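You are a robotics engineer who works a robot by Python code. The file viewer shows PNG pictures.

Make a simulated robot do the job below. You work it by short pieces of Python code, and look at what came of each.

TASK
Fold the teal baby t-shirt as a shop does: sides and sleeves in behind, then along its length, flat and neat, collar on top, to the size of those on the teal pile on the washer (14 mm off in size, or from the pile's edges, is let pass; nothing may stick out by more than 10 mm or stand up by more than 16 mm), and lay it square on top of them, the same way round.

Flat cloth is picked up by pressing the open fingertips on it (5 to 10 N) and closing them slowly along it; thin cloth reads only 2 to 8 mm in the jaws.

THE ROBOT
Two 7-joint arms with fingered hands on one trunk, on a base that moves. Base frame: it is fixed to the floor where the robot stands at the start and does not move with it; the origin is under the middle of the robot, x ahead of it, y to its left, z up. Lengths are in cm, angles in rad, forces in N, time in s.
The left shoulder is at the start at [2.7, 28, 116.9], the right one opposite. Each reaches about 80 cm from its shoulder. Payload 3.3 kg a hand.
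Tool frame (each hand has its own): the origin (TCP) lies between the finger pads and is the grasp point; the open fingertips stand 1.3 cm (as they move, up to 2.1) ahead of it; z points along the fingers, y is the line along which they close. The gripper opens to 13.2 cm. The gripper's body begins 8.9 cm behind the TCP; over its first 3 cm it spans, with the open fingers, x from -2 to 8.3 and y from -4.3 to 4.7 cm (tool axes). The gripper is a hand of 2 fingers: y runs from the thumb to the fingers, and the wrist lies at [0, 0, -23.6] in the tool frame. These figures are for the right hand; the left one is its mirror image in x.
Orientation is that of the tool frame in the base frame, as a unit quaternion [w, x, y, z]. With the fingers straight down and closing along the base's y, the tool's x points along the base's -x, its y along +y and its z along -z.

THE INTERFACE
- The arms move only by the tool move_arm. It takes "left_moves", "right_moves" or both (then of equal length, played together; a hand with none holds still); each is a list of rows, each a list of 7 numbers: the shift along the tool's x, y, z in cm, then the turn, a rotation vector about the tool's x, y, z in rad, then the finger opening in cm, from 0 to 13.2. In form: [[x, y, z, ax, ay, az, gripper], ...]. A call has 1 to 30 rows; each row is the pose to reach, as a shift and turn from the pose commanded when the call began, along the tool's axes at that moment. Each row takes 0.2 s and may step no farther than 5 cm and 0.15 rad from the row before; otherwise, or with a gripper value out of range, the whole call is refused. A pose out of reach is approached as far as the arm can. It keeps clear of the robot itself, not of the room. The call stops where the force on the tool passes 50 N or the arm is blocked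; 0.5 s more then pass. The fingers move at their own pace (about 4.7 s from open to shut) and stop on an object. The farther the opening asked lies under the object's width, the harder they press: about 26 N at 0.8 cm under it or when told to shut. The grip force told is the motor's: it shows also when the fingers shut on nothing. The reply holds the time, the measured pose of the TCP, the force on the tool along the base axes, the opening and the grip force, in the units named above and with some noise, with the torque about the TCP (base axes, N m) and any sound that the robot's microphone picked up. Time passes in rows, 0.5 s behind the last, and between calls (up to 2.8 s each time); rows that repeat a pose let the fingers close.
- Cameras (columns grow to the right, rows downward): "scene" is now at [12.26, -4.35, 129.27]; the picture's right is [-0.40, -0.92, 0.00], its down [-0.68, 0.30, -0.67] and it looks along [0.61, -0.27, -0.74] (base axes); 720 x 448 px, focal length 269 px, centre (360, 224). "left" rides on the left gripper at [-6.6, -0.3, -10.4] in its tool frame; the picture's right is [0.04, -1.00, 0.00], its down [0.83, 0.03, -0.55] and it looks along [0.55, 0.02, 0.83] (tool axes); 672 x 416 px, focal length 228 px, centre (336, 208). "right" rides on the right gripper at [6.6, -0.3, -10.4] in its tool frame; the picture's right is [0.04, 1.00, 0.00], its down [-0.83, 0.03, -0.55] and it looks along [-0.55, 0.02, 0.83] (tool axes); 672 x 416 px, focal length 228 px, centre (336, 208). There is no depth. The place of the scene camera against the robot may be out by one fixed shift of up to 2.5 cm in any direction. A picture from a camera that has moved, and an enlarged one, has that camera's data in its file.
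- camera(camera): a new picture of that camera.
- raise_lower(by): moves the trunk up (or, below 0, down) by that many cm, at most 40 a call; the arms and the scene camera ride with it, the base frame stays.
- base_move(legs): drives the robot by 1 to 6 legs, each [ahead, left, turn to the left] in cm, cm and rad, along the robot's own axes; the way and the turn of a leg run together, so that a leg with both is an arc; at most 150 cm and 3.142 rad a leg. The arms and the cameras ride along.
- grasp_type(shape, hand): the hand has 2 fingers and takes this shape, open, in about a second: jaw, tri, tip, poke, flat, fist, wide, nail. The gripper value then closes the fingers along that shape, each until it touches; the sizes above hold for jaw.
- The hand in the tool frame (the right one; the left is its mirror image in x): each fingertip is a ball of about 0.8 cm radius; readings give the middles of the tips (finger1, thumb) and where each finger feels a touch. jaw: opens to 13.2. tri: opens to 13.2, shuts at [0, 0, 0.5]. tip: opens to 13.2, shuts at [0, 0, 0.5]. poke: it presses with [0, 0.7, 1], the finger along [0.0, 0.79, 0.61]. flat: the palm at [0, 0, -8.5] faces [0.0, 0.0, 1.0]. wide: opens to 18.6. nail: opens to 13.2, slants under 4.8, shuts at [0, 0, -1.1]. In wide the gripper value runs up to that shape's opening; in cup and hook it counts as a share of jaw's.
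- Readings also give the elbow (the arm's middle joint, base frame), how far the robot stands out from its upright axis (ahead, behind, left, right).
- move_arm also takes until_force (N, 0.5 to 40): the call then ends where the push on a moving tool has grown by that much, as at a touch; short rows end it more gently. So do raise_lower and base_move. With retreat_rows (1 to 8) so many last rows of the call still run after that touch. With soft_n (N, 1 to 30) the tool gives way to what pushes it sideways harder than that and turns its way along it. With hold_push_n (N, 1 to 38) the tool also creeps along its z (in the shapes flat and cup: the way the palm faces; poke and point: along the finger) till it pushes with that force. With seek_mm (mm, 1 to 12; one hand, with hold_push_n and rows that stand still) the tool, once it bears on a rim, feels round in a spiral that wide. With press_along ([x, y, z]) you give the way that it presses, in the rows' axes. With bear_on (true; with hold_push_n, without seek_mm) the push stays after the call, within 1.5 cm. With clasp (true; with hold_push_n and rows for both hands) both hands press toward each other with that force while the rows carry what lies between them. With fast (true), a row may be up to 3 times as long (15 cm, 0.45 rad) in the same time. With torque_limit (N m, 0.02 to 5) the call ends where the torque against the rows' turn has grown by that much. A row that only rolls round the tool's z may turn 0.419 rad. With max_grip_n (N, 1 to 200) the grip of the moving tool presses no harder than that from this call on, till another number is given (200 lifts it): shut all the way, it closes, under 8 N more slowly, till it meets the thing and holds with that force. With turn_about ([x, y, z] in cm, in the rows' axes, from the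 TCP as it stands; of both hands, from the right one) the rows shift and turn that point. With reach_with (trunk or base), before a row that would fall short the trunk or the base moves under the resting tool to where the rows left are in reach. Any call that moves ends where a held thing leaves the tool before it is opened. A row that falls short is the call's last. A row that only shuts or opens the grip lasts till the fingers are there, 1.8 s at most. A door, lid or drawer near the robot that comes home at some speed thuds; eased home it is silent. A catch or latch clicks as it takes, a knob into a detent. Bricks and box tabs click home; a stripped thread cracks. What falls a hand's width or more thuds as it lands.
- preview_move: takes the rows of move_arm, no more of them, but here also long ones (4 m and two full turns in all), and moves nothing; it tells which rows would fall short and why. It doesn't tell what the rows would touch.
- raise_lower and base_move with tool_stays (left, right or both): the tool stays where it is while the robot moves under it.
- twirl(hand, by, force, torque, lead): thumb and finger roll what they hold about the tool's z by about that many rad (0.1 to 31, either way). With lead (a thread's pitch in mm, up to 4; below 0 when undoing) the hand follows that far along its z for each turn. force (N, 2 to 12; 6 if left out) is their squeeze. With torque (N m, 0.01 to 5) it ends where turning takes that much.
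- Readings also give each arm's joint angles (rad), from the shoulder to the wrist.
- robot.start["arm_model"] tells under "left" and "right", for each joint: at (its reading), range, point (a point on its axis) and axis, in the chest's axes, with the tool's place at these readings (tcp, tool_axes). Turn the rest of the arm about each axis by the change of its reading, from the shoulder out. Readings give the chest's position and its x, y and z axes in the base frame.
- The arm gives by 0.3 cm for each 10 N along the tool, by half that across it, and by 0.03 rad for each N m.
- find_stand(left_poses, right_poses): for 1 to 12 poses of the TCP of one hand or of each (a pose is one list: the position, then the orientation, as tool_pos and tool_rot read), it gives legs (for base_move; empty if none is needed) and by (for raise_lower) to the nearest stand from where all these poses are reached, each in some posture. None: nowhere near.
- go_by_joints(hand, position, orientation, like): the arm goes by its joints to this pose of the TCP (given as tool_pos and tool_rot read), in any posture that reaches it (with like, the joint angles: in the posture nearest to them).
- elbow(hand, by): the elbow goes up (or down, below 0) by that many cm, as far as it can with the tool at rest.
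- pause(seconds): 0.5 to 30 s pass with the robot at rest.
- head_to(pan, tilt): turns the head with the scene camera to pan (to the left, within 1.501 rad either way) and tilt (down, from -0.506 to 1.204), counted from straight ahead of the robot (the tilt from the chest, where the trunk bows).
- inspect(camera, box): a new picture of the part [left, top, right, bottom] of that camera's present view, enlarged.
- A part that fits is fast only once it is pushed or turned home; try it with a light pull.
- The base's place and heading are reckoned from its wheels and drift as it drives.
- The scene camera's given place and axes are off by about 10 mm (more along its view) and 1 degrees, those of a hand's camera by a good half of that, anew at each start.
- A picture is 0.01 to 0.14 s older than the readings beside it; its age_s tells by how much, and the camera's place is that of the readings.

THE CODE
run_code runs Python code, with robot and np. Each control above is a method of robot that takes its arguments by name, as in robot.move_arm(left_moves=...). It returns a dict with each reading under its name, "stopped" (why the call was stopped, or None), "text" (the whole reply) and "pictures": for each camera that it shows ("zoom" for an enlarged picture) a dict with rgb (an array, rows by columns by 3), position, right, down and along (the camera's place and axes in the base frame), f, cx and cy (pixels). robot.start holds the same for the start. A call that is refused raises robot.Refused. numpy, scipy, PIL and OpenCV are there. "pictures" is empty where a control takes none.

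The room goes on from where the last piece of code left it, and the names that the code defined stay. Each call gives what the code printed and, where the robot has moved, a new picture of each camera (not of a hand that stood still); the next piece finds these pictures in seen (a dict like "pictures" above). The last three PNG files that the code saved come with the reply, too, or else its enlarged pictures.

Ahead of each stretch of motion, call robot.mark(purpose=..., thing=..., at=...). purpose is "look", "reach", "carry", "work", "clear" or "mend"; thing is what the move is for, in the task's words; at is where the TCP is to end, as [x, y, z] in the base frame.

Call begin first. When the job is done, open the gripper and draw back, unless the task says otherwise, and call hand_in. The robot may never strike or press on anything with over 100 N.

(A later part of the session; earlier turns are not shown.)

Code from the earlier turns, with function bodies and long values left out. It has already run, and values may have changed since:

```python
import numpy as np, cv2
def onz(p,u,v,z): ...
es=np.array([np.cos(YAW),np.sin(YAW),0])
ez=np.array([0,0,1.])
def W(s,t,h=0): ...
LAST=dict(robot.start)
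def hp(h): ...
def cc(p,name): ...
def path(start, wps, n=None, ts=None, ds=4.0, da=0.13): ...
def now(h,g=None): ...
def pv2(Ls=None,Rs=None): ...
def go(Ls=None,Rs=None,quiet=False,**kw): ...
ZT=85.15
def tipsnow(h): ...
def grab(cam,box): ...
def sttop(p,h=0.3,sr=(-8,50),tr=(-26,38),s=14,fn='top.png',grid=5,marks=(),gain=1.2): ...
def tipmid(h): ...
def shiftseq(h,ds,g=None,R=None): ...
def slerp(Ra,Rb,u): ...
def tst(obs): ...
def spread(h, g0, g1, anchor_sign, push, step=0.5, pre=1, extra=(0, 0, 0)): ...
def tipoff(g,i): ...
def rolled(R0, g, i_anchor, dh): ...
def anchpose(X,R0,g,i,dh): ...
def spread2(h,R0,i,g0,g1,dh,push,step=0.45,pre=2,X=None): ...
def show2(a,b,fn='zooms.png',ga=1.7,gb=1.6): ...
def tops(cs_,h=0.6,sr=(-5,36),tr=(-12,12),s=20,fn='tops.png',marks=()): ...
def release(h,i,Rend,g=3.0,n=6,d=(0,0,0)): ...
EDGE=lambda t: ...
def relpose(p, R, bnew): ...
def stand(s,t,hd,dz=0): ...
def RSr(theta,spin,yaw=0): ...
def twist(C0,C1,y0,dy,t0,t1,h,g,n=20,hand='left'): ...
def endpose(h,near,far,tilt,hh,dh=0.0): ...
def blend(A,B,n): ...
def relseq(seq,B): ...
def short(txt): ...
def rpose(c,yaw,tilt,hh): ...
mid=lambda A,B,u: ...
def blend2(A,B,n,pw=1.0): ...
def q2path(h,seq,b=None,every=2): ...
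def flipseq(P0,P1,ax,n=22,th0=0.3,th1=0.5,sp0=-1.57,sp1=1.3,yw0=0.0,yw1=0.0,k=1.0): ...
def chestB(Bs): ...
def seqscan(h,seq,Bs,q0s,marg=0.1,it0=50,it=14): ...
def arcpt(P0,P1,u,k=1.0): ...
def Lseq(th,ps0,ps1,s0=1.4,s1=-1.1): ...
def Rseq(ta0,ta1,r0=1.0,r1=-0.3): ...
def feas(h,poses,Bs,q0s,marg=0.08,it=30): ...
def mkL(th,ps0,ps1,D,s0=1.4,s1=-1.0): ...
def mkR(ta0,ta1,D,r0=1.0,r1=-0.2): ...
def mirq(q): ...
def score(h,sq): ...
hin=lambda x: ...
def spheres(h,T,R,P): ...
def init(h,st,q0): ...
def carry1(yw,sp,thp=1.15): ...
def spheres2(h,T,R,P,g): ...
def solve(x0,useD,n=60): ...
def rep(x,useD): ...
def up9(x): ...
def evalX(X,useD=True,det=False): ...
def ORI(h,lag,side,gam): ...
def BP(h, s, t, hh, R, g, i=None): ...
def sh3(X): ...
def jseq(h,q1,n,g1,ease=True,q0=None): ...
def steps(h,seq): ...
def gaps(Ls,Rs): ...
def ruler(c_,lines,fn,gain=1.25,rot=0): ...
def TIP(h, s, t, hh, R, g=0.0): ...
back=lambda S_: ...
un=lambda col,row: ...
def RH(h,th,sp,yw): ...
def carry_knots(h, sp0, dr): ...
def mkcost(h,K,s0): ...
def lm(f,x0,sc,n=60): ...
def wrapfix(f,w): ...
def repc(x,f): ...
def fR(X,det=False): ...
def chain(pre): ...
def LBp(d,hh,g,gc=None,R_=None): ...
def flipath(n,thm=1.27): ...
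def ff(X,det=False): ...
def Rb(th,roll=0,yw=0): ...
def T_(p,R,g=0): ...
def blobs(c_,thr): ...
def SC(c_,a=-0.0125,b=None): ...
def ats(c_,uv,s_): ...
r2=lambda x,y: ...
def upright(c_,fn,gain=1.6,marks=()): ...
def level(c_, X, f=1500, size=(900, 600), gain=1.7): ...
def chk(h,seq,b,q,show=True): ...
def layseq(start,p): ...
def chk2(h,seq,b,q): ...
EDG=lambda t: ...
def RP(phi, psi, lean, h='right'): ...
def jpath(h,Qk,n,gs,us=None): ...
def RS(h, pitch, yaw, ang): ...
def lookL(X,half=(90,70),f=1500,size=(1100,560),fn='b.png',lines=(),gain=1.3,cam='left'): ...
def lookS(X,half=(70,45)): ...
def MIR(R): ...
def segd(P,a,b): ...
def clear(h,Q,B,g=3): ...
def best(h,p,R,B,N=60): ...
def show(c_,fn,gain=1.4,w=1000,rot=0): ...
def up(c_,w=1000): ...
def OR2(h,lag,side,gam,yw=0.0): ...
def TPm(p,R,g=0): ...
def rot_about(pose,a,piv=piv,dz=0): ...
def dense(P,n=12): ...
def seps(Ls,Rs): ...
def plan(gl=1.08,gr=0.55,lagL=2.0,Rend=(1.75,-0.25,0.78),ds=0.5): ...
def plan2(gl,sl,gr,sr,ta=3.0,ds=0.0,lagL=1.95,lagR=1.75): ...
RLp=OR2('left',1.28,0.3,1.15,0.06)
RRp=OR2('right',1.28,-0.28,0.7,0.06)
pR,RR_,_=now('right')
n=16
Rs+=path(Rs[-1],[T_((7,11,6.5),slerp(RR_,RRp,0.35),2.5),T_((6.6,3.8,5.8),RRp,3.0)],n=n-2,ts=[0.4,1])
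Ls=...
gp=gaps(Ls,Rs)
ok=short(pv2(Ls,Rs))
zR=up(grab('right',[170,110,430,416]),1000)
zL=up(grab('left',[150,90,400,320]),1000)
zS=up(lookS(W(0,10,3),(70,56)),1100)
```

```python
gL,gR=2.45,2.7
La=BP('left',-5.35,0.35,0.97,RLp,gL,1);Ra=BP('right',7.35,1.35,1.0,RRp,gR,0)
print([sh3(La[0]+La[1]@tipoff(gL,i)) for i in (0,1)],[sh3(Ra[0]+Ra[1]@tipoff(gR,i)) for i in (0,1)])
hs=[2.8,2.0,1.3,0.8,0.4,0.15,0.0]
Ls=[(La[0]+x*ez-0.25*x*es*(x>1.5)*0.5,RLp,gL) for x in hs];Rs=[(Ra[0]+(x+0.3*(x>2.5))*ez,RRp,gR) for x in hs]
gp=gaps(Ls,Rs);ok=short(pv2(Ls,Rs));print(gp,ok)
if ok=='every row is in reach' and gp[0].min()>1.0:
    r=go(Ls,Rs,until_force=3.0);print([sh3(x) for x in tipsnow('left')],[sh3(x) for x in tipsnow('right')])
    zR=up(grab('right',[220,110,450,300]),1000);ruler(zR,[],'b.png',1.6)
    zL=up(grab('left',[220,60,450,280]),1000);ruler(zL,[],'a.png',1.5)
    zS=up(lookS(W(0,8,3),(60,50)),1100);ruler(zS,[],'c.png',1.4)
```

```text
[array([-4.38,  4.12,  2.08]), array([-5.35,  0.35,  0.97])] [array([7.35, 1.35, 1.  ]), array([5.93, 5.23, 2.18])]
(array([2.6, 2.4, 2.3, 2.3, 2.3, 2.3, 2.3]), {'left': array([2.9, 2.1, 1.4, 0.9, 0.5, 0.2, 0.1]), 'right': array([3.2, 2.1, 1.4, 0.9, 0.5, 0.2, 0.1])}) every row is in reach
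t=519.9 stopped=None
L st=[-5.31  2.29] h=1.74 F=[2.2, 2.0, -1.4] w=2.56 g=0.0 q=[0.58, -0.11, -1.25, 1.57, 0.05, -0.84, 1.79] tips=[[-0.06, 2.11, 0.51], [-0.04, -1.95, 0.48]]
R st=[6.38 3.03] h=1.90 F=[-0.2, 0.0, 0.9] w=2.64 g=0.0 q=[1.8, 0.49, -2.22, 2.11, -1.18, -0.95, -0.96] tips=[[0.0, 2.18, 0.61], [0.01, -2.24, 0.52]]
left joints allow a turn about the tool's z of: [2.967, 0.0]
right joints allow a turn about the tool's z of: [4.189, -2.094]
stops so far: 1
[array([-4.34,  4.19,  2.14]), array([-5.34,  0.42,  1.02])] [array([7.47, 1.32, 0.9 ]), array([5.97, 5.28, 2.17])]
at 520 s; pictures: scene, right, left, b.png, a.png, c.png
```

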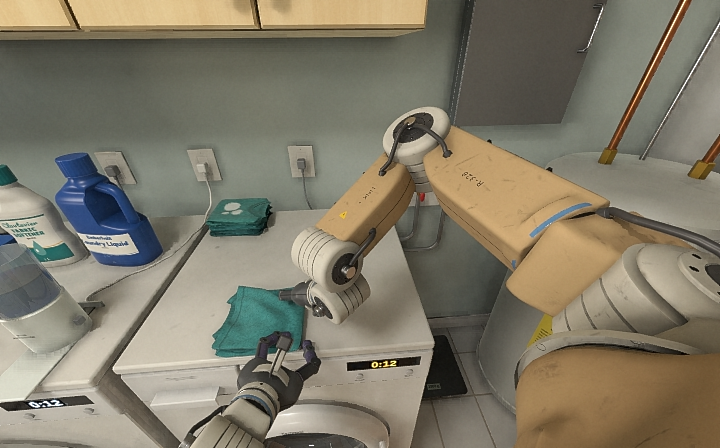

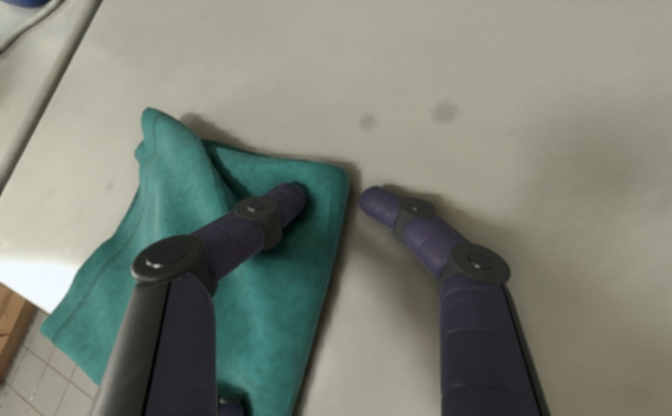

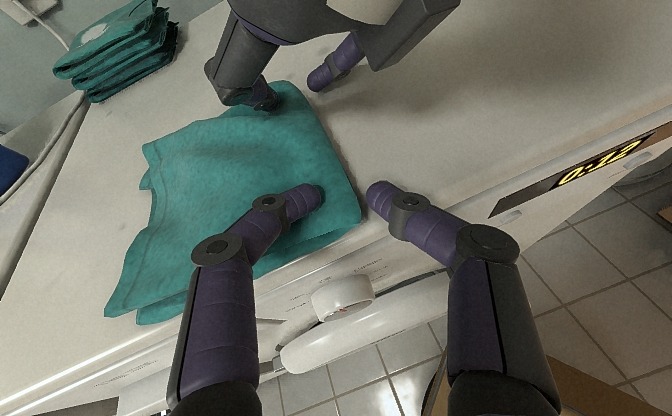

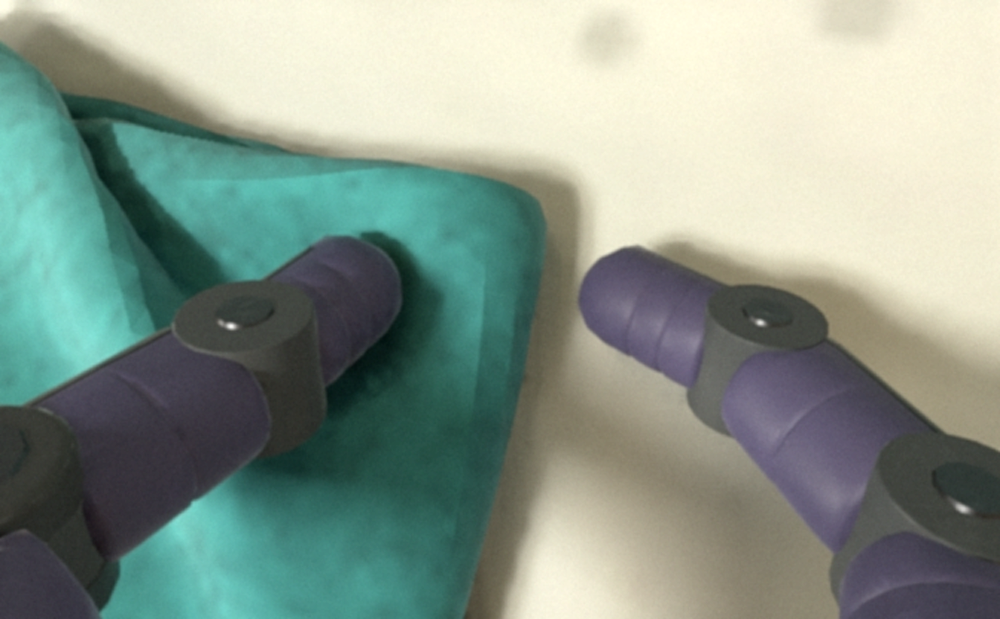

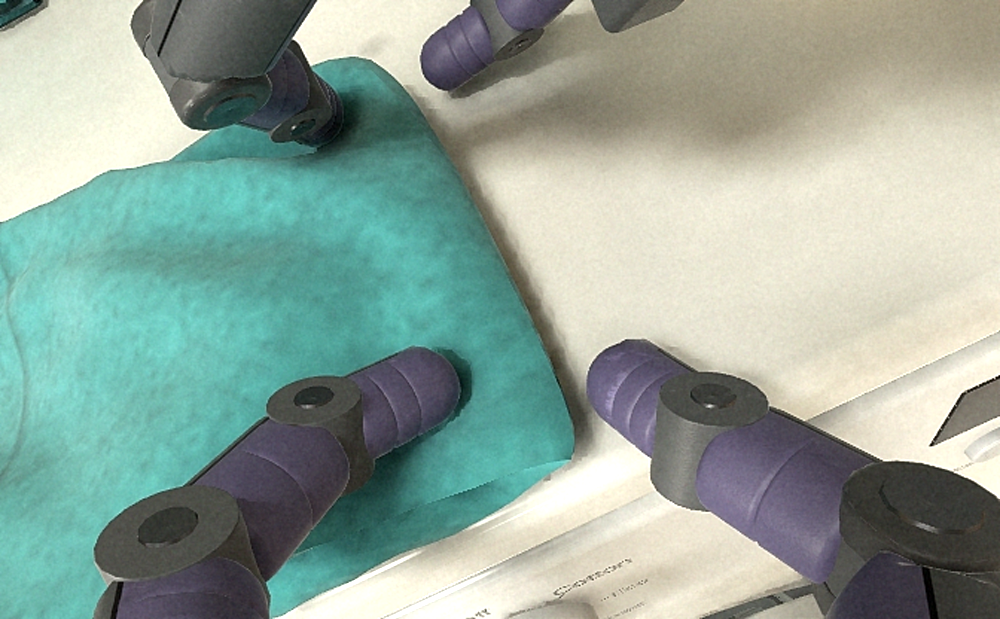

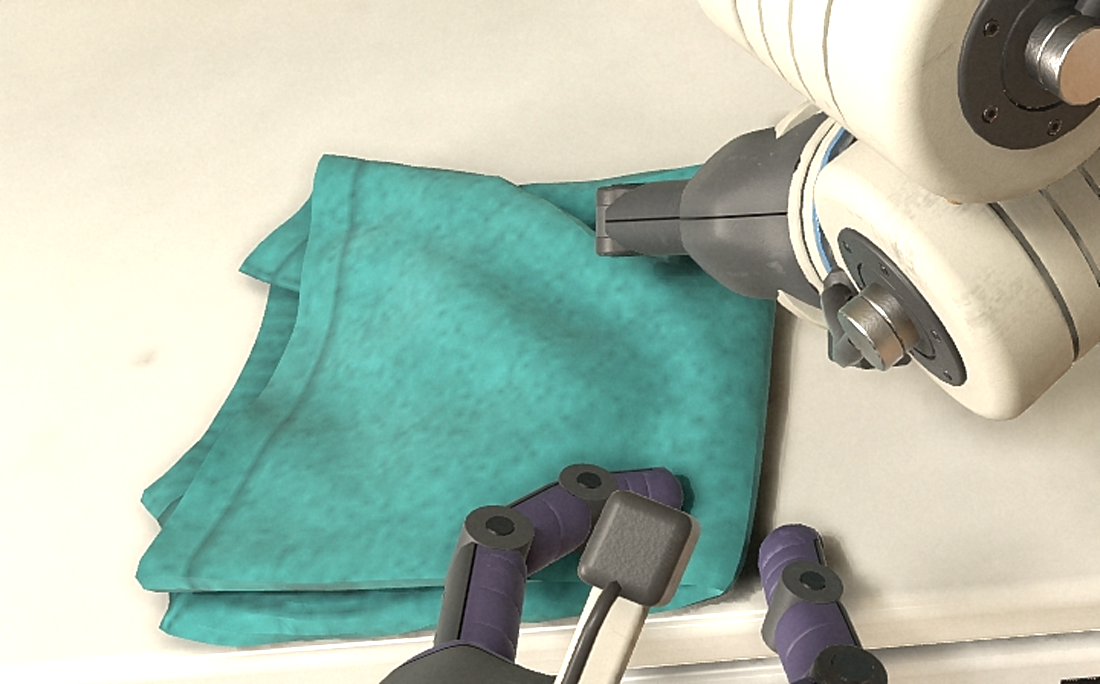

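```python
RLq=OR2('left',1.37,0.3,1.15,0.06);RRq=OR2('right',1.37,-0.28,0.7,0.06)
def closing(h,R0,R1,o0,o1,g0,i):
    out=[]
    for a_,ge,gc,hh,rr in [(0.05,g0,g0,0.96,0.6),(0.2,g0-0.25,g0-0.5,0.96,1),(0.42,1.75,1.6,0.98,1),(0.62,1.3,1.25,1.08,1),(0.78,0.9,0,1.22,1),(0.9,0.5,0,1.4,0.8),(1,0.25,0,1.55,0.6),(1,0.2,0,1.65,0.6),(1,0.2,0,1.7,0.6),(1,0.2,0,1.7,0.6)]:
        o=np.array(o0)+(np.array(o1)-o0)*a_;p,R,_=BP(h,o[0],o[1],hh,slerp(R0,R1,rr),ge,i);out.append((p,R,gc))
    return out
Ls=closing('left',RLp,RLq,(-5.35,0.42),(-5.05,1.55),2.45,1);Rs=closing('right',RRp,RRq,(7.4,1.35),(6.95,2.55),2.6,0)
ok=short(pv2(Ls,Rs));print(ok)
robot.mark(purpose='work',thing='teal t-shirt: pinch the corners of the fold',at=[float(x) for x in Rs[-1][0]])
r=go(Ls,Rs,max_grip_n=18);print([sh3(x) for x in tipsnow('left')],[sh3(x) for x in tipsnow('right')],[np.linalg.norm(np.subtract(*tipsnow(h))).round(2) for h in ('left','right')])
zR=up(grab('right',[220,110,450,300]),1000);ruler(zR,[],'b.png',1.6)
zL=up(grab('left',[220,60,450,280]),1000);ruler(zL,[],'a.png',1.5)
zS=up(lookS(W(0,8,3),(60,50)),1100);ruler(zS,[],'c.png',1.4)
```

```text
every row is in reach
t=522.4 stopped=None
L st=[-5.28  2.53] h=2.06 F=[2.2, 1.9, -1.3] w=0.72 g=18.2 q=[0.56, -0.1, -1.18, 1.57, -0.03, -0.82, 1.83] tips=[[0.0, 0.49, 0.18], [0.03, -0.91, 0.27]]
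R st=[6.36 3.2 ] h=2.16 F=[-0.3, 0.1, 0.6] w=1.18 g=17.9 q=[1.82, 0.46, -2.2, 2.09, -1.22, -0.88, -0.96] tips=[[0.0, 0.66, 0.16], [0.06, -1.1, 0.31]]
left joints allow a turn about the tool's z of: [3.142, 0.0]
right joints allow a turn about the tool's z of: [4.014, -2.094]
stops so far: 1
[array([-5.01,  2.97,  2.09]), array([-5.28,  1.65,  1.71])] [array([6.68, 2.66, 1.9 ]), array([6.23, 4.33, 2.23])] [np.float64(1.4), np.float64(1.77)]
at 522 s; pictures: scene, right, left, b.png, a.png, c.png
```

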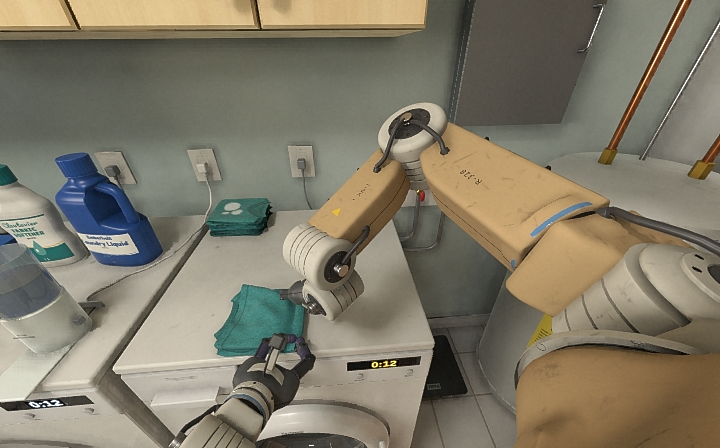

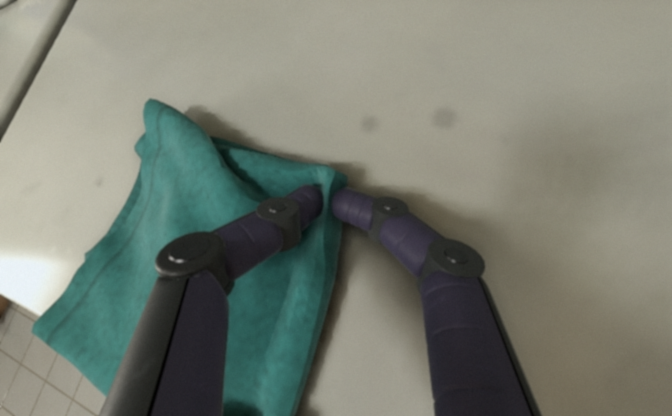

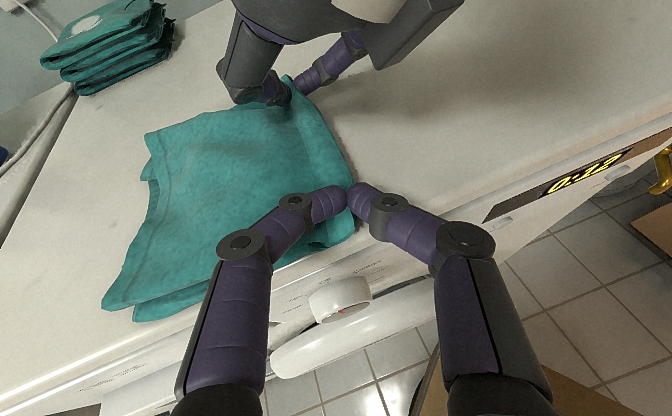

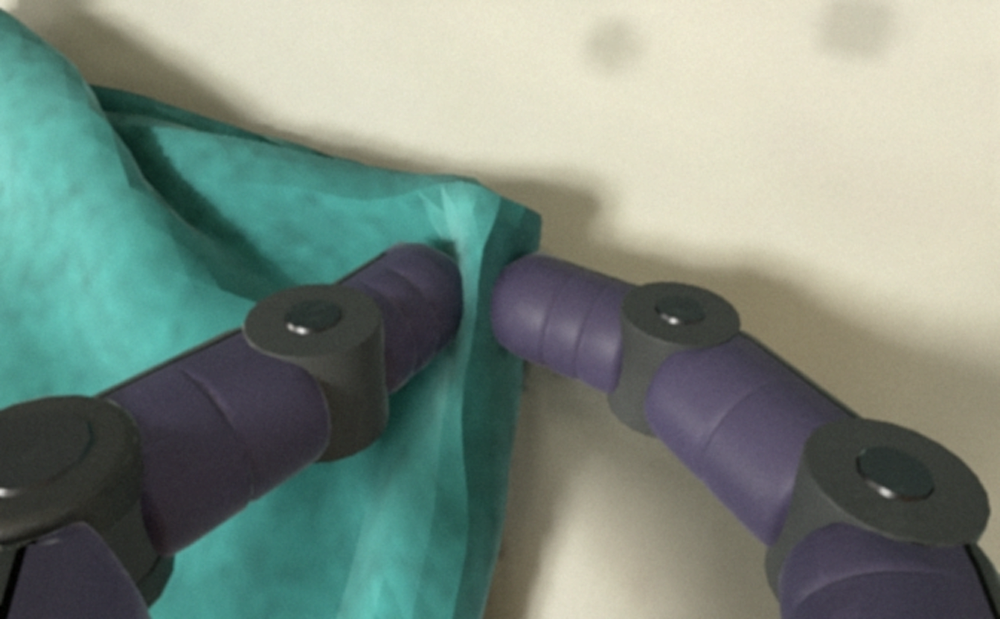

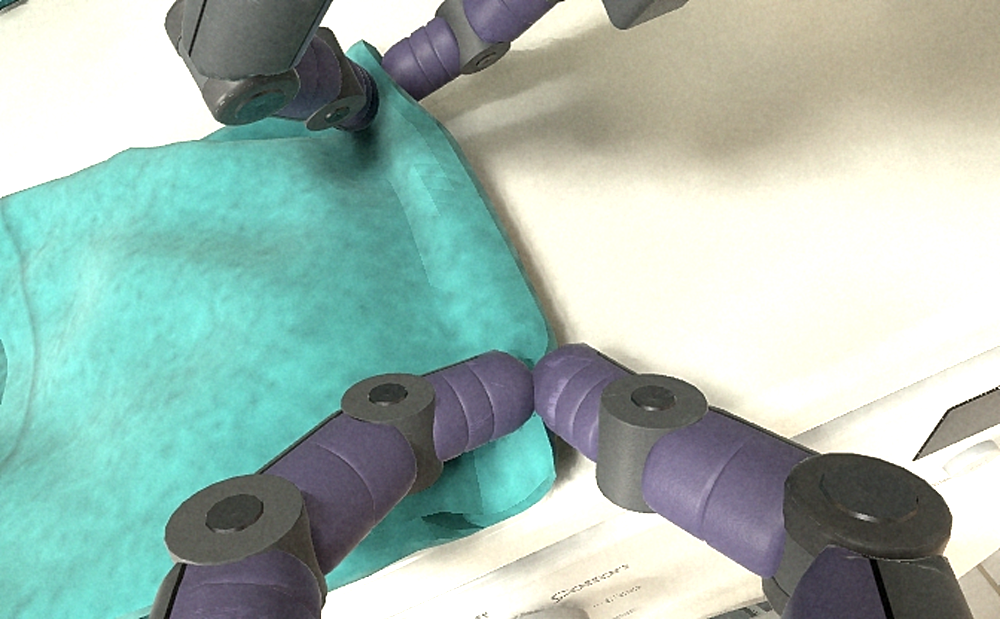

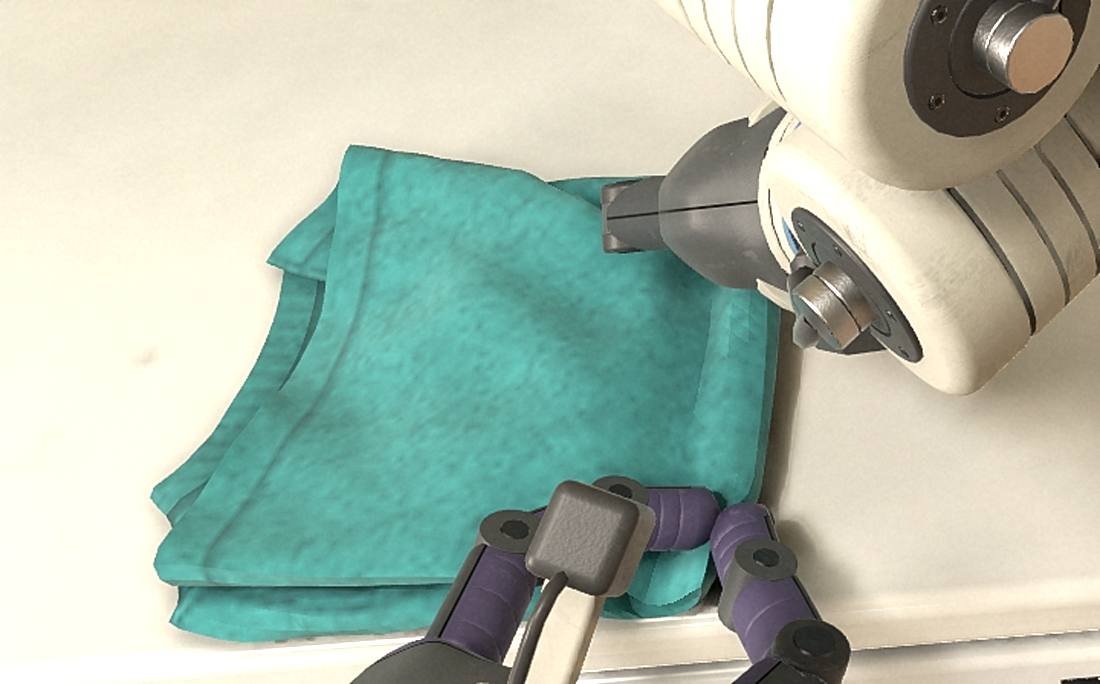

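```python
zL=up(grab('left',[310,170,390,260]),1000);ruler(zL,[],'a.png',1.5)
zS=up(lookS(W(-5,2.5,1.5),(13,13)),1000);ruler(zS,[],'c.png',1.6)
print(LAST['left_fingertips'],LAST['right_fingertips'],LAST.get('left_touch'),LAST.get('right_touch'))
```

```text
[[0.0, 0.49, 0.18], [0.03, -0.91, 0.27]] [[0.0, 0.66, 0.16], [0.06, -1.1, 0.31]] [[0.41, 3.57, -1.24], None] [None, [-0.51, -0.98, 1.21]]
at 522 s; pictures: a.png, c.png
```

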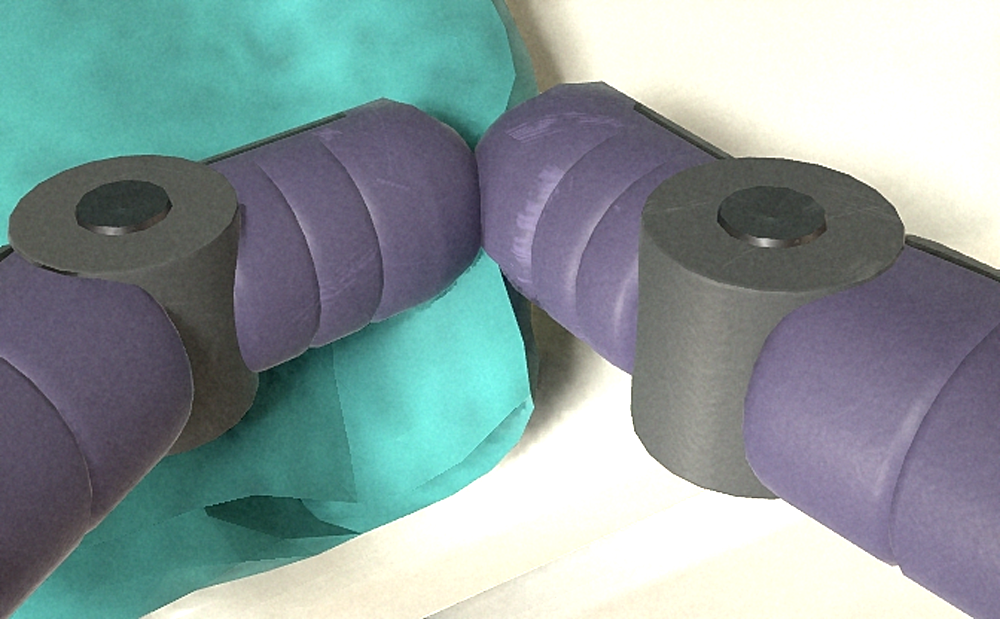

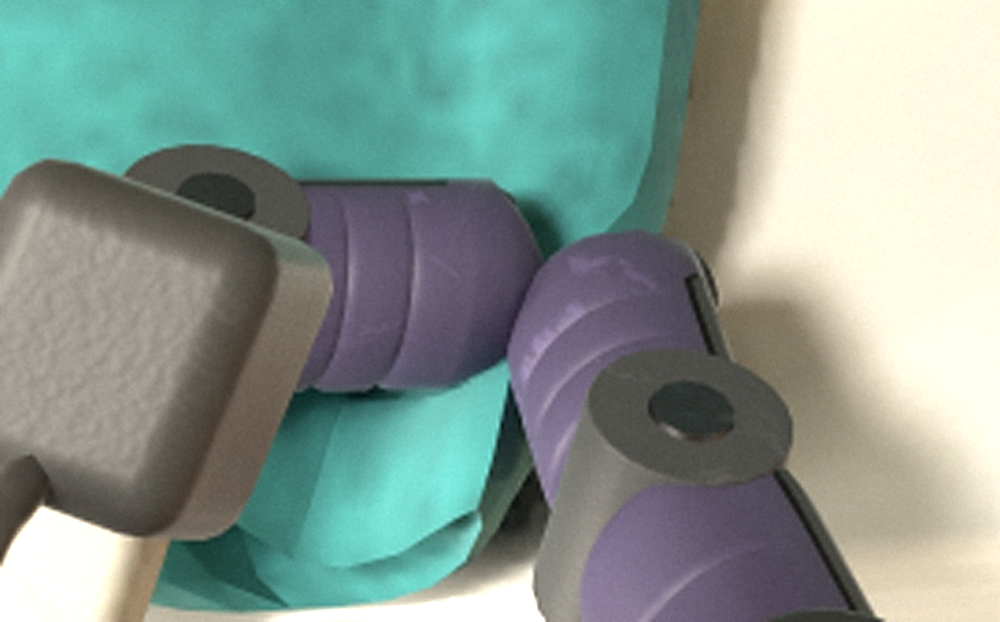

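```python
RLq=OR2('left',1.41,0.28,1.15,0.06)
Ls=[BP('left',s_,t_,h_,RLq,ge,1)[:2]+(gc,) for s_,t_,h_,ge,gc in [(-5.2,1.4,2.3,0.2,1.3),(-5.25,1.0,2.6,0.7,1.8),(-5.3,0.6,2.6,1.3,2.4),(-5.35,0.3,2.4,1.9,2.8),(-5.35,0.1,1.9,2.5,2.8),(-5.35,0.05,1.45,2.8,2.8),(-5.35,0.05,1.15,2.8,2.8),(-5.35,0.05,0.95,2.8,2.8)]]
print([sh3(Ls[-1][0]+RLq@tipoff(2.8,i)) for i in (0,1)],short(pv2(Ls)),gaps(Ls,[now('right',0)]*8)[0])
robot.mark(purpose='mend',thing='teal t-shirt: near corner of the fold',at=[float(x) for x in Ls[-1][0]])
r=go(Ls,None);print([sh3(x) for x in tipsnow('left')])
zL=up(grab('left',[250,140,430,270]),1000);ruler(zL,[],'a.png',1.5)
zS=up(lookS(W(-4,3,1.5),(22,18)),1000);ruler(zS,[],'c.png',1.6)
```

```text
[array([-4.39,  4.29,  1.63]), array([-5.35,  0.05,  0.95])] every row is in reach [2.6 2.3 2.2 2.2 2.5 2.7 2.8 2.8]
t=524.4 stopped=None
L st=[-5.29  2.29] h=1.54 F=[2.1, 2.0, -0.9] w=2.74 g=0.1 q=[0.52, -0.11, -1.16, 1.56, -0.01, -0.76, 1.85] tips=[[0.0, 2.19, 0.52], [0.03, -2.39, 0.43]]
R st=[6.35 3.2 ] h=2.16 F=[-0.2, 0.0, 0.7] w=1.18 g=18.4 q=[1.82, 0.46, -2.2, 2.09, -1.22, -0.88, -0.97] tips=[[0.0, 0.66, 0.16], [0.06, -1.1, 0.31]]
left joints allow a turn about the tool's z of: [3.142, 0.0]
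stops so far: 1
[array([-4.35,  4.33,  1.66]), array([-5.45, -0.06,  0.96])]
at 524 s; pictures: scene, left, a.png, c.png
```

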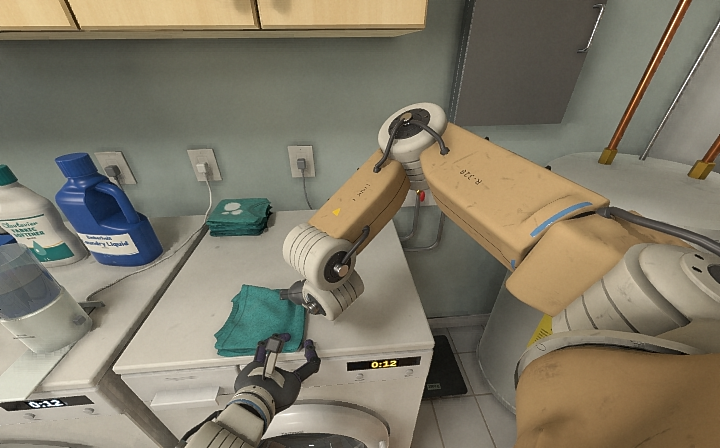

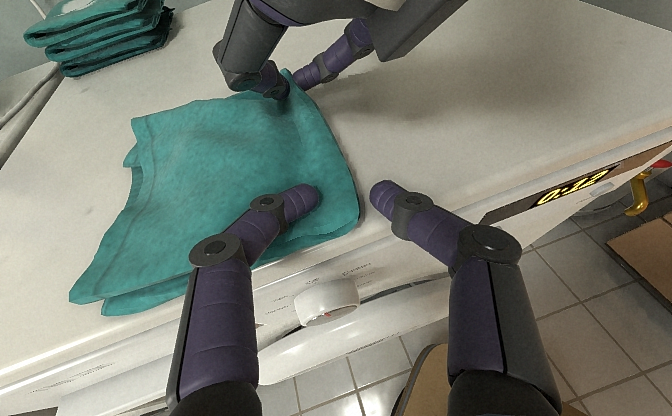

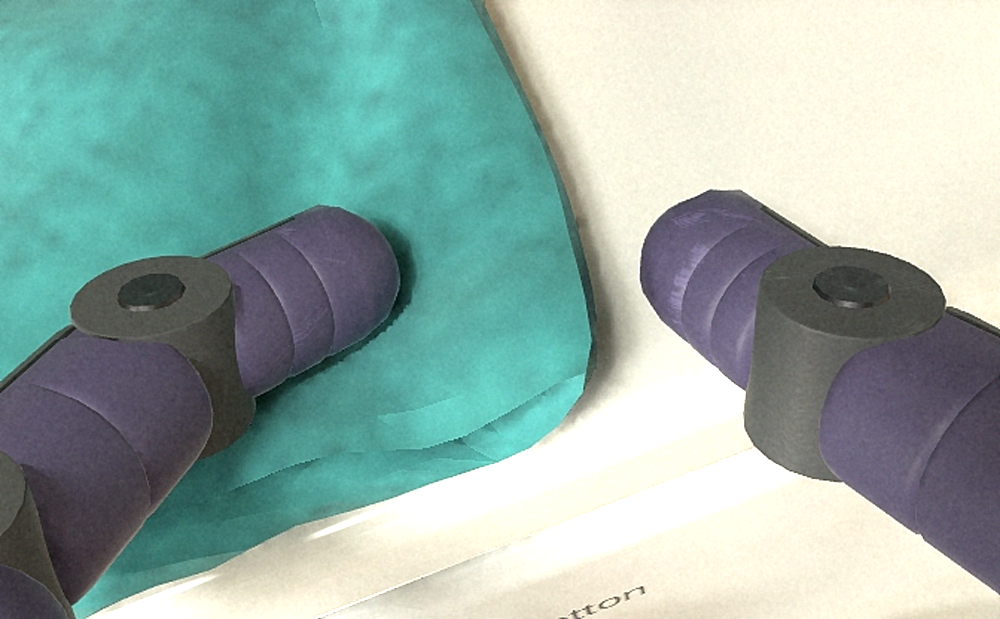

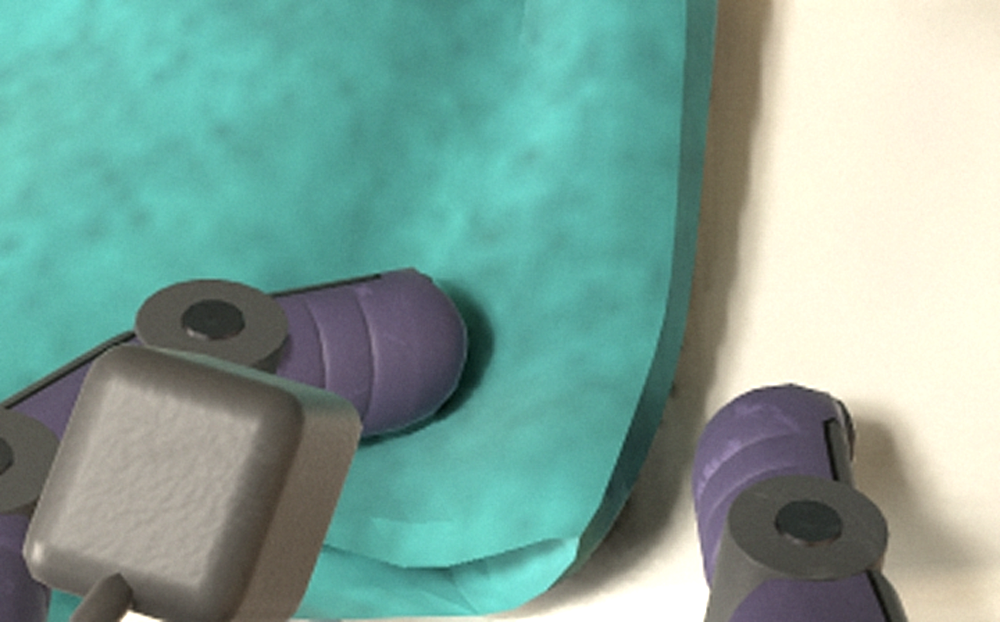

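```python
RLr=OR2('left',1.24,0.28,1.15,0.06)
Ls=[]
for t_,ge,gc,hh,rr in [(0.25,2.55,2.3,0.95,0.05),(0.6,2.1,1.8,0.95,0.2),(0.9,1.65,1.4,0.95,0.35),(1.15,1.25,1.25,0.96,0.5),(1.35,0.9,0,0.97,0.7),(1.5,0.55,0,1.0,0.85),(1.6,0.3,0,1.03,1),(1.6,0.2,0,1.05,1),(1.6,0.2,0,1.1,1),(1.6,0.2,0,1.2,1)]:
    p,R,_=BP('left',-5.35+0.2*t_,t_,hh,slerp(RLq,RLr,rr),ge,1);Ls.append((p,R,gc))
r=go(Ls,None,max_grip_n=18);print([sh3(x) for x in tipsnow('left')],np.linalg.norm(np.subtract(*tipsnow('left'))).round(2))
zL=up(grab('left',[280,140,420,270]),1000);ruler(zL,[],'a.png',1.5)
zS=up(lookS(W(0,8,3),(60,50)),1100);ruler(zS,[],'c.png',1.4)
```

```text
t=526.9 stopped=None
L st=[-5.22  2.51] h=1.77 F=[2.1, 2.2, -0.6] w=1.03 g=18.3 q=[0.6, -0.12, -1.29, 1.57, 0.12, -0.88, 1.74] tips=[[0.02, 0.66, 0.19], [-0.1, -0.91, 0.3]]
R st=[6.37 3.21] h=2.18 F=[-0.3, -0.1, 0.7] w=1.18 g=18.2 q=[1.82, 0.46, -2.2, 2.09, -1.23, -0.87, -0.96] tips=[[0.0, 0.66, 0.16], [0.06, -1.1, 0.31]]
left joints allow a turn about the tool's z of: [2.793, 0.0]
stops so far: 1
[array([-4.91,  3.11,  1.88]), array([-5.11,  1.61,  1.43])] 1.58
at 527 s; pictures: scene, left, a.png, c.png
```

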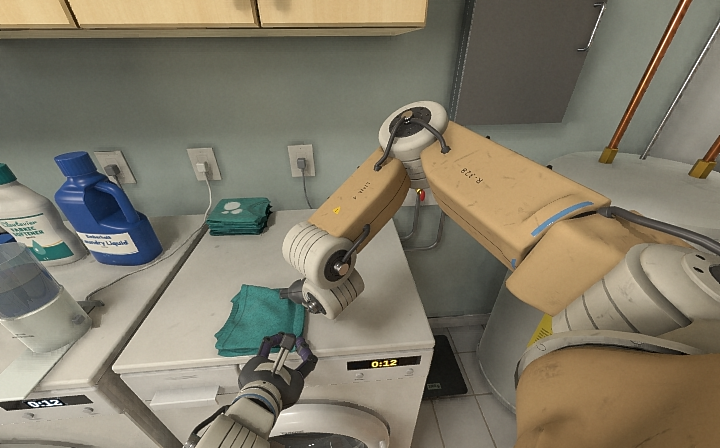

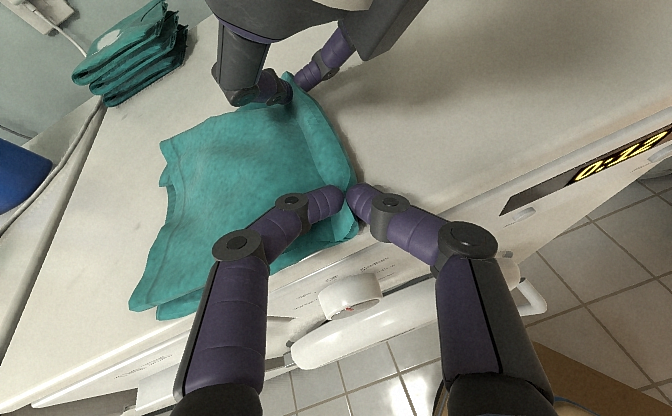

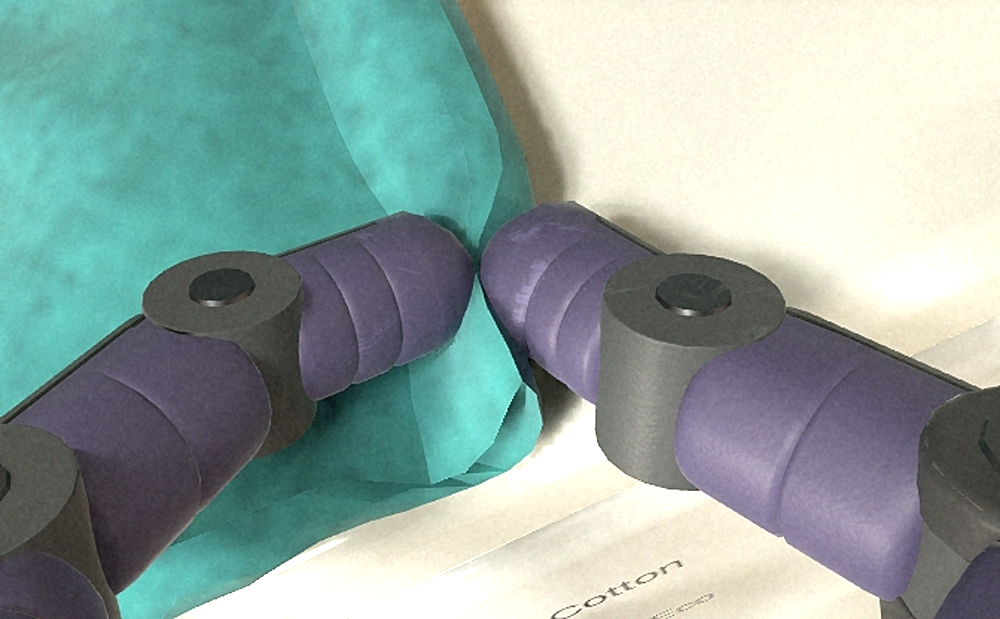

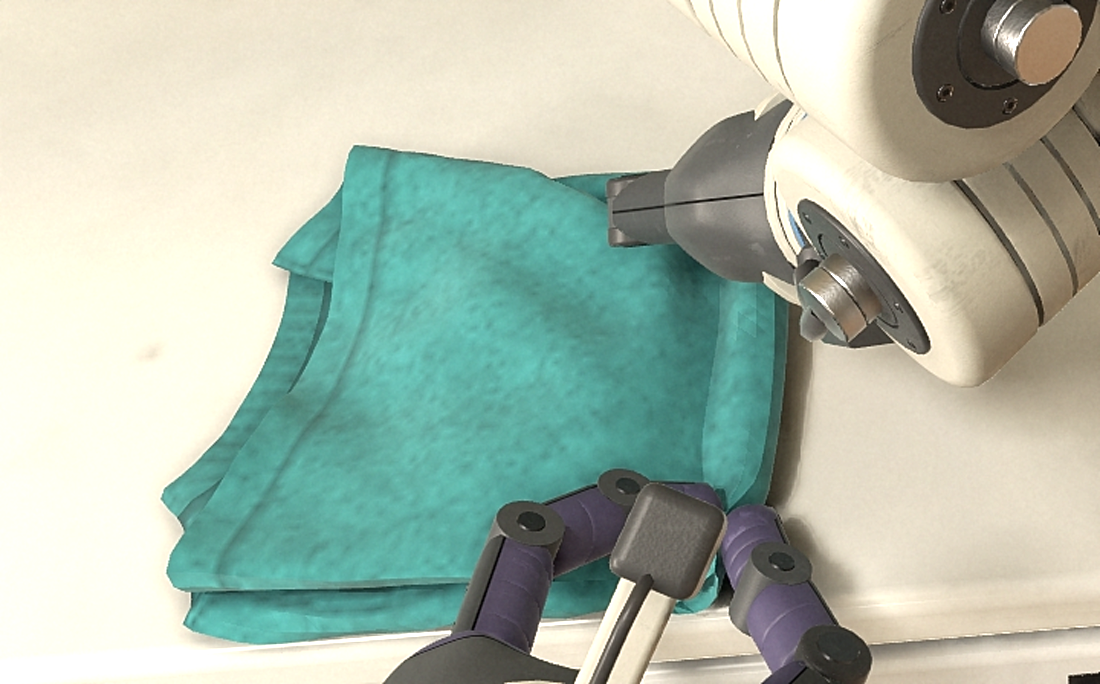

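```python
print(tipmid('left'),tipmid('right'))
RL1=OR2('left',1.3,0.28,1.15,0.05);RR1=OR2('right',1.38,-0.28,0.7,0.05)
Ls=path(now('left',0),[TIP('left',-5.0,2.7,3.5,slerp(RLr,RL1,0.5)),TIP('left',-5.0,3.2,6.0,RL1)],n=6)
Rs=path(now('right',0),[TIP('right',6.5,3.6,3.7,RR1),TIP('right',6.5,3.9,6.0,RR1)],n=6)
print(seps(Ls,Rs),short(pv2(Ls,Rs)))
robot.mark(purpose='work',thing='teal t-shirt: turn it collar side up',at=[float(x) for x in W(6.8,18.3,3.2)])
r=go(Ls,Rs);print([np.linalg.norm(np.subtract(*tipsnow(h))).round(2) for h in ('left','right')])
zL=up(grab('left',[180,60,450,330]),1000);ruler(zL,[],'a.png',1.5)
zR=up(grab('right',[170,90,450,330]),1000);ruler(zR,[],'b.png',1.6)
zS=up(lookS(W(0,8,3),(60,50)),1100);ruler(zS,[],'c.png',1.4)
```

```text
[-5.01028867  2.36196015  1.65197252] [6.4560005  3.50254844 2.08809838]
[np.float64(11.54), np.float64(11.54), np.float64(11.54), np.float64(11.53), np.float64(11.53), np.float64(11.52)] every row is in reach
t=528.5 stopped=None
L st=[-5.19  3.31] h=6.05 F=[2.1, 2.0, -1.7] w=1.03 g=17.7 q=[0.58, -0.13, -1.12, 1.67, -0.07, -0.97, 1.81] tips=[[0.02, 0.66, 0.19], [-0.1, -0.91, 0.3]]
R st=[6.35 3.54] h=6.10 F=[0.0, 0.2, 0.4] w=1.18 g=18.4 q=[1.98, 0.4, -2.21, 2.12, -1.28, -0.68, -0.89] tips=[[0.0, 0.66, 0.16], [0.06, -1.1, 0.31]]
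left joints allow a turn about the tool's z of: [3.316, 0.0]
right joints allow a turn about the tool's z of: [3.84, -2.094]
stops so far: 1
[np.float64(1.58), np.float64(1.77)]
at 528 s; pictures: scene, right, left, a.png, b.png, c.png
```

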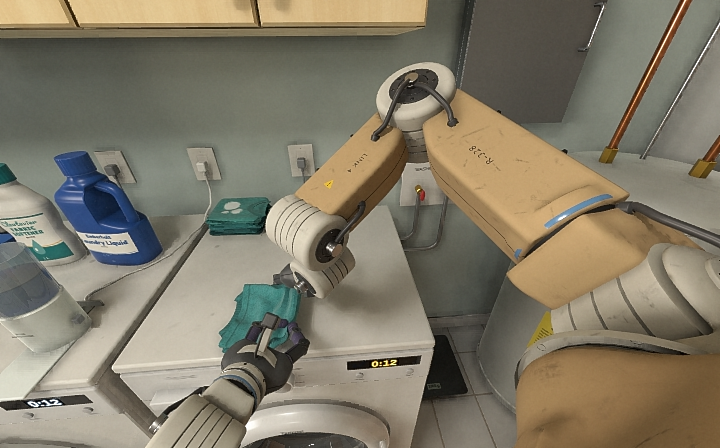

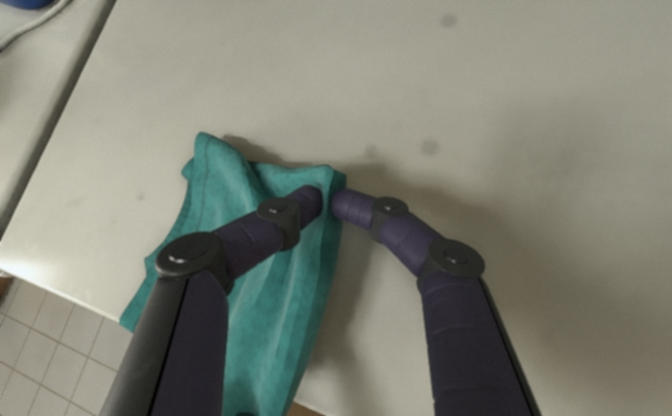

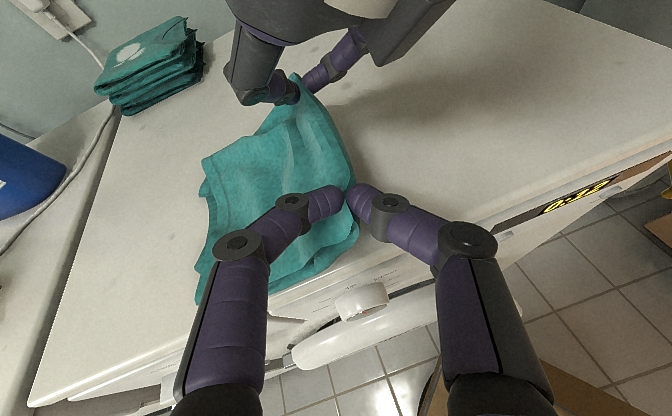

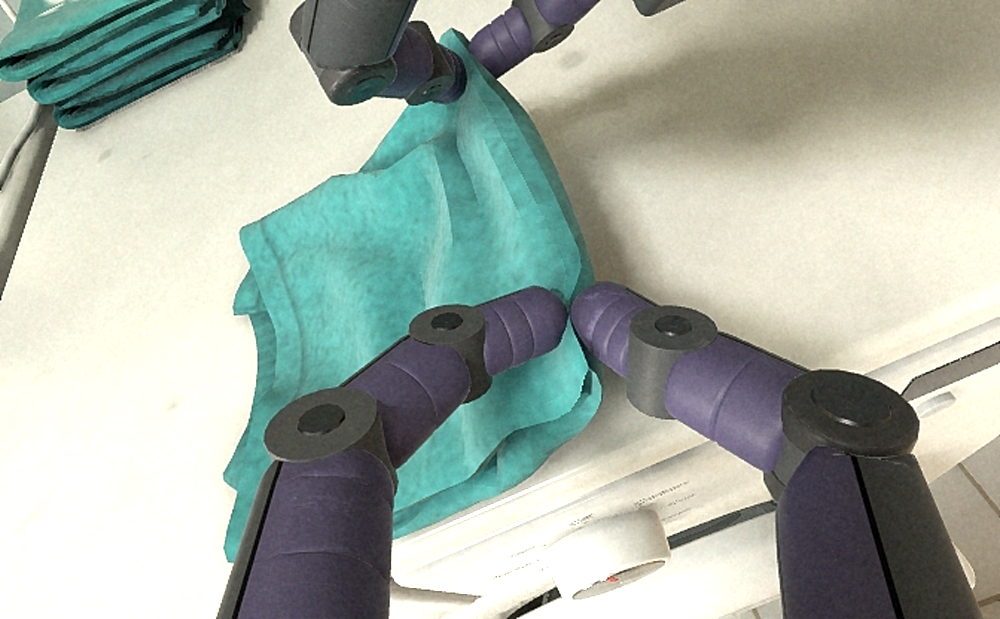

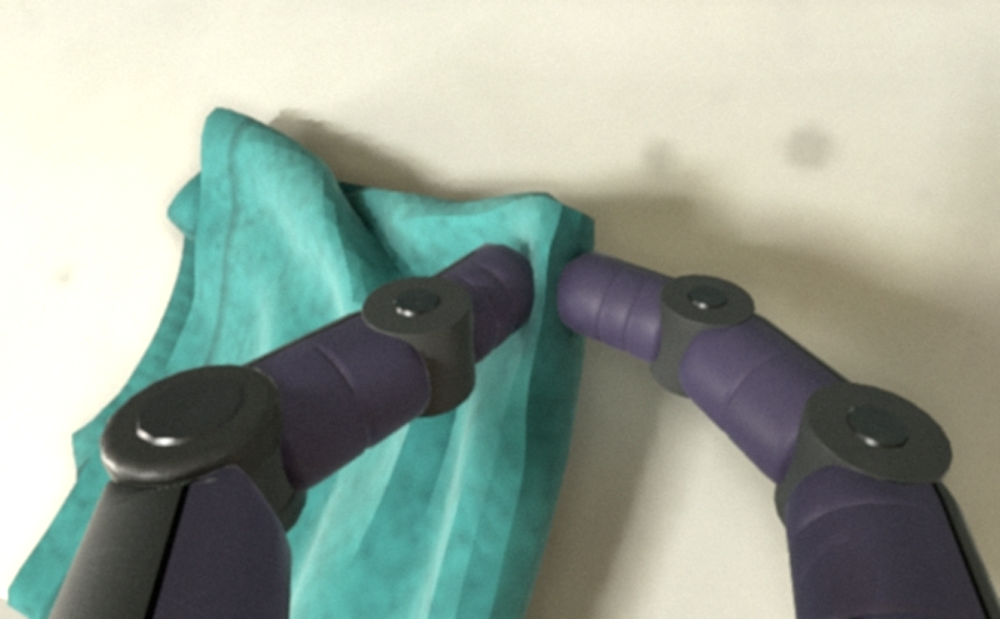

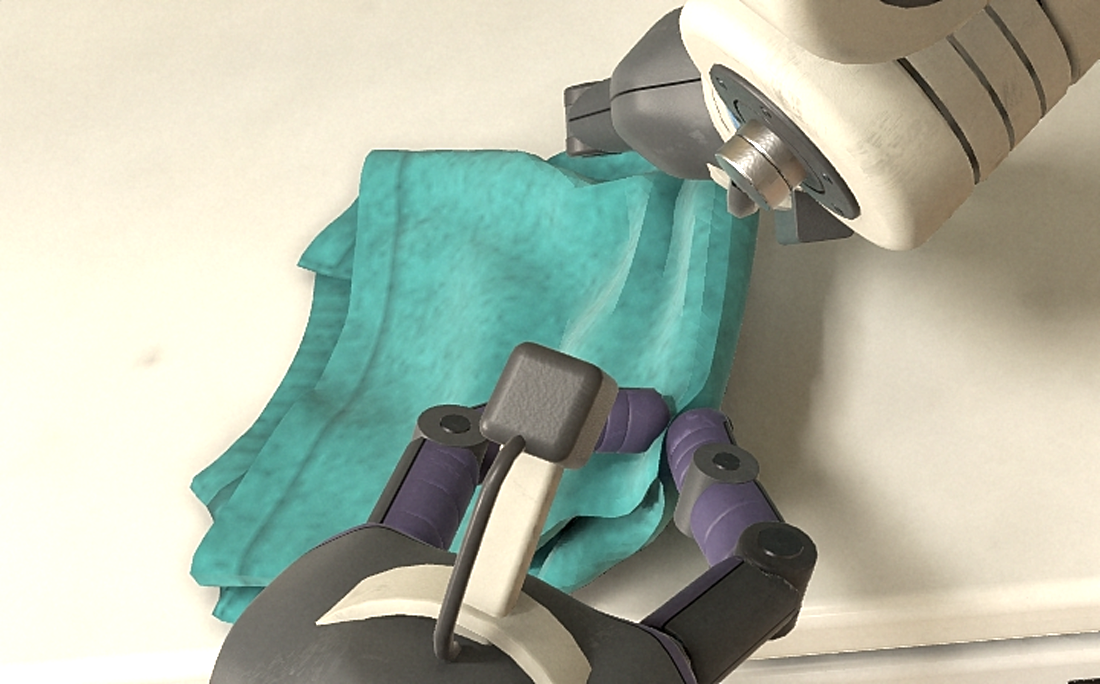

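```python
RL2=OR2('left',1.55,0.28,1.18,0.0);RR2=OR2('right',1.55,-0.28,0.7,0.0)
Ls=path(now('left',0),[TIP('left',-4.8,4.0,12,slerp(RL1,RL2,0.6)),TIP('left',-4.6,3.8,18.6,RL2)],n=12)
Rs=path(now('right',0),[TIP('right',6.75,4.2,11.8,slerp(RR1,RR2,0.6)),TIP('right',6.95,3.7,18.3,RR2)],n=12)
ok=short(pv2(Ls,Rs));gp=gaps(Ls,Rs);print(seps(Ls,Rs),ok,gp[0])
if ok=='every row is in reach' and gp[0].min()>1:
    r=go(Ls,Rs);print([np.linalg.norm(np.subtract(*tipsnow(h))).round(2) for h in ('left','right')],tipmid('left'),tipmid('right'))
    zL=up(grab('left',[200,60,460,416]),1000);ruler(zL,[],'a.png',1.5)
    zR=up(grab('right',[200,130,460,416]),1000);ruler(zR,[],'b.png',1.6)
    zS=up(lookS(W(0,5,8),(60,60)),1100);ruler(zS,[],'c.png',1.4)
```

```text
[np.float64(11.47), np.float64(11.49), np.float64(11.51), np.float64(11.53), np.float64(11.54), np.float64(11.56), np.float64(11.57), np.float64(11.58), np.float64(11.58), np.float64(11.57), np.float64(11.57), np.float64(11.55)] every row is in reach [2.  2.1 2.2 2.3 2.3 2.4 2.4 2.5 2.5 2.6 2.6 2.7]
t=531.5 stopped=None
L st=[-4.84  4.05] h=18.61 F=[2.2, 1.9, -1.7] w=0.97 g=17.6 q=[0.83, -0.2, -0.75, 1.74, -0.9, -0.95, 2.61] tips=[[0.02, 0.66, 0.19], [-0.1, -0.91, 0.3]]
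R st=[6.76 3.48] h=18.52 F=[-0.2, 0.2, 0.2] w=1.16 g=18.3 q=[2.4, 0.29, -2.21, 2.02, -1.29, -0.11, -1.05] tips=[[0.0, 0.66, 0.16], [0.06, -1.1, 0.31]]
left joints allow a turn about the tool's z of: [5.76, 0.0]
right joints allow a turn about the tool's z of: [4.014, -1.92]
stops so far: 1
[np.float64(1.58), np.float64(1.77)] [-4.64522678  3.86464828 18.55307176] [ 6.87004593  3.74762752 18.36910661]
at 532 s; pictures: scene, right, left, a.png, b.png, c.png
```

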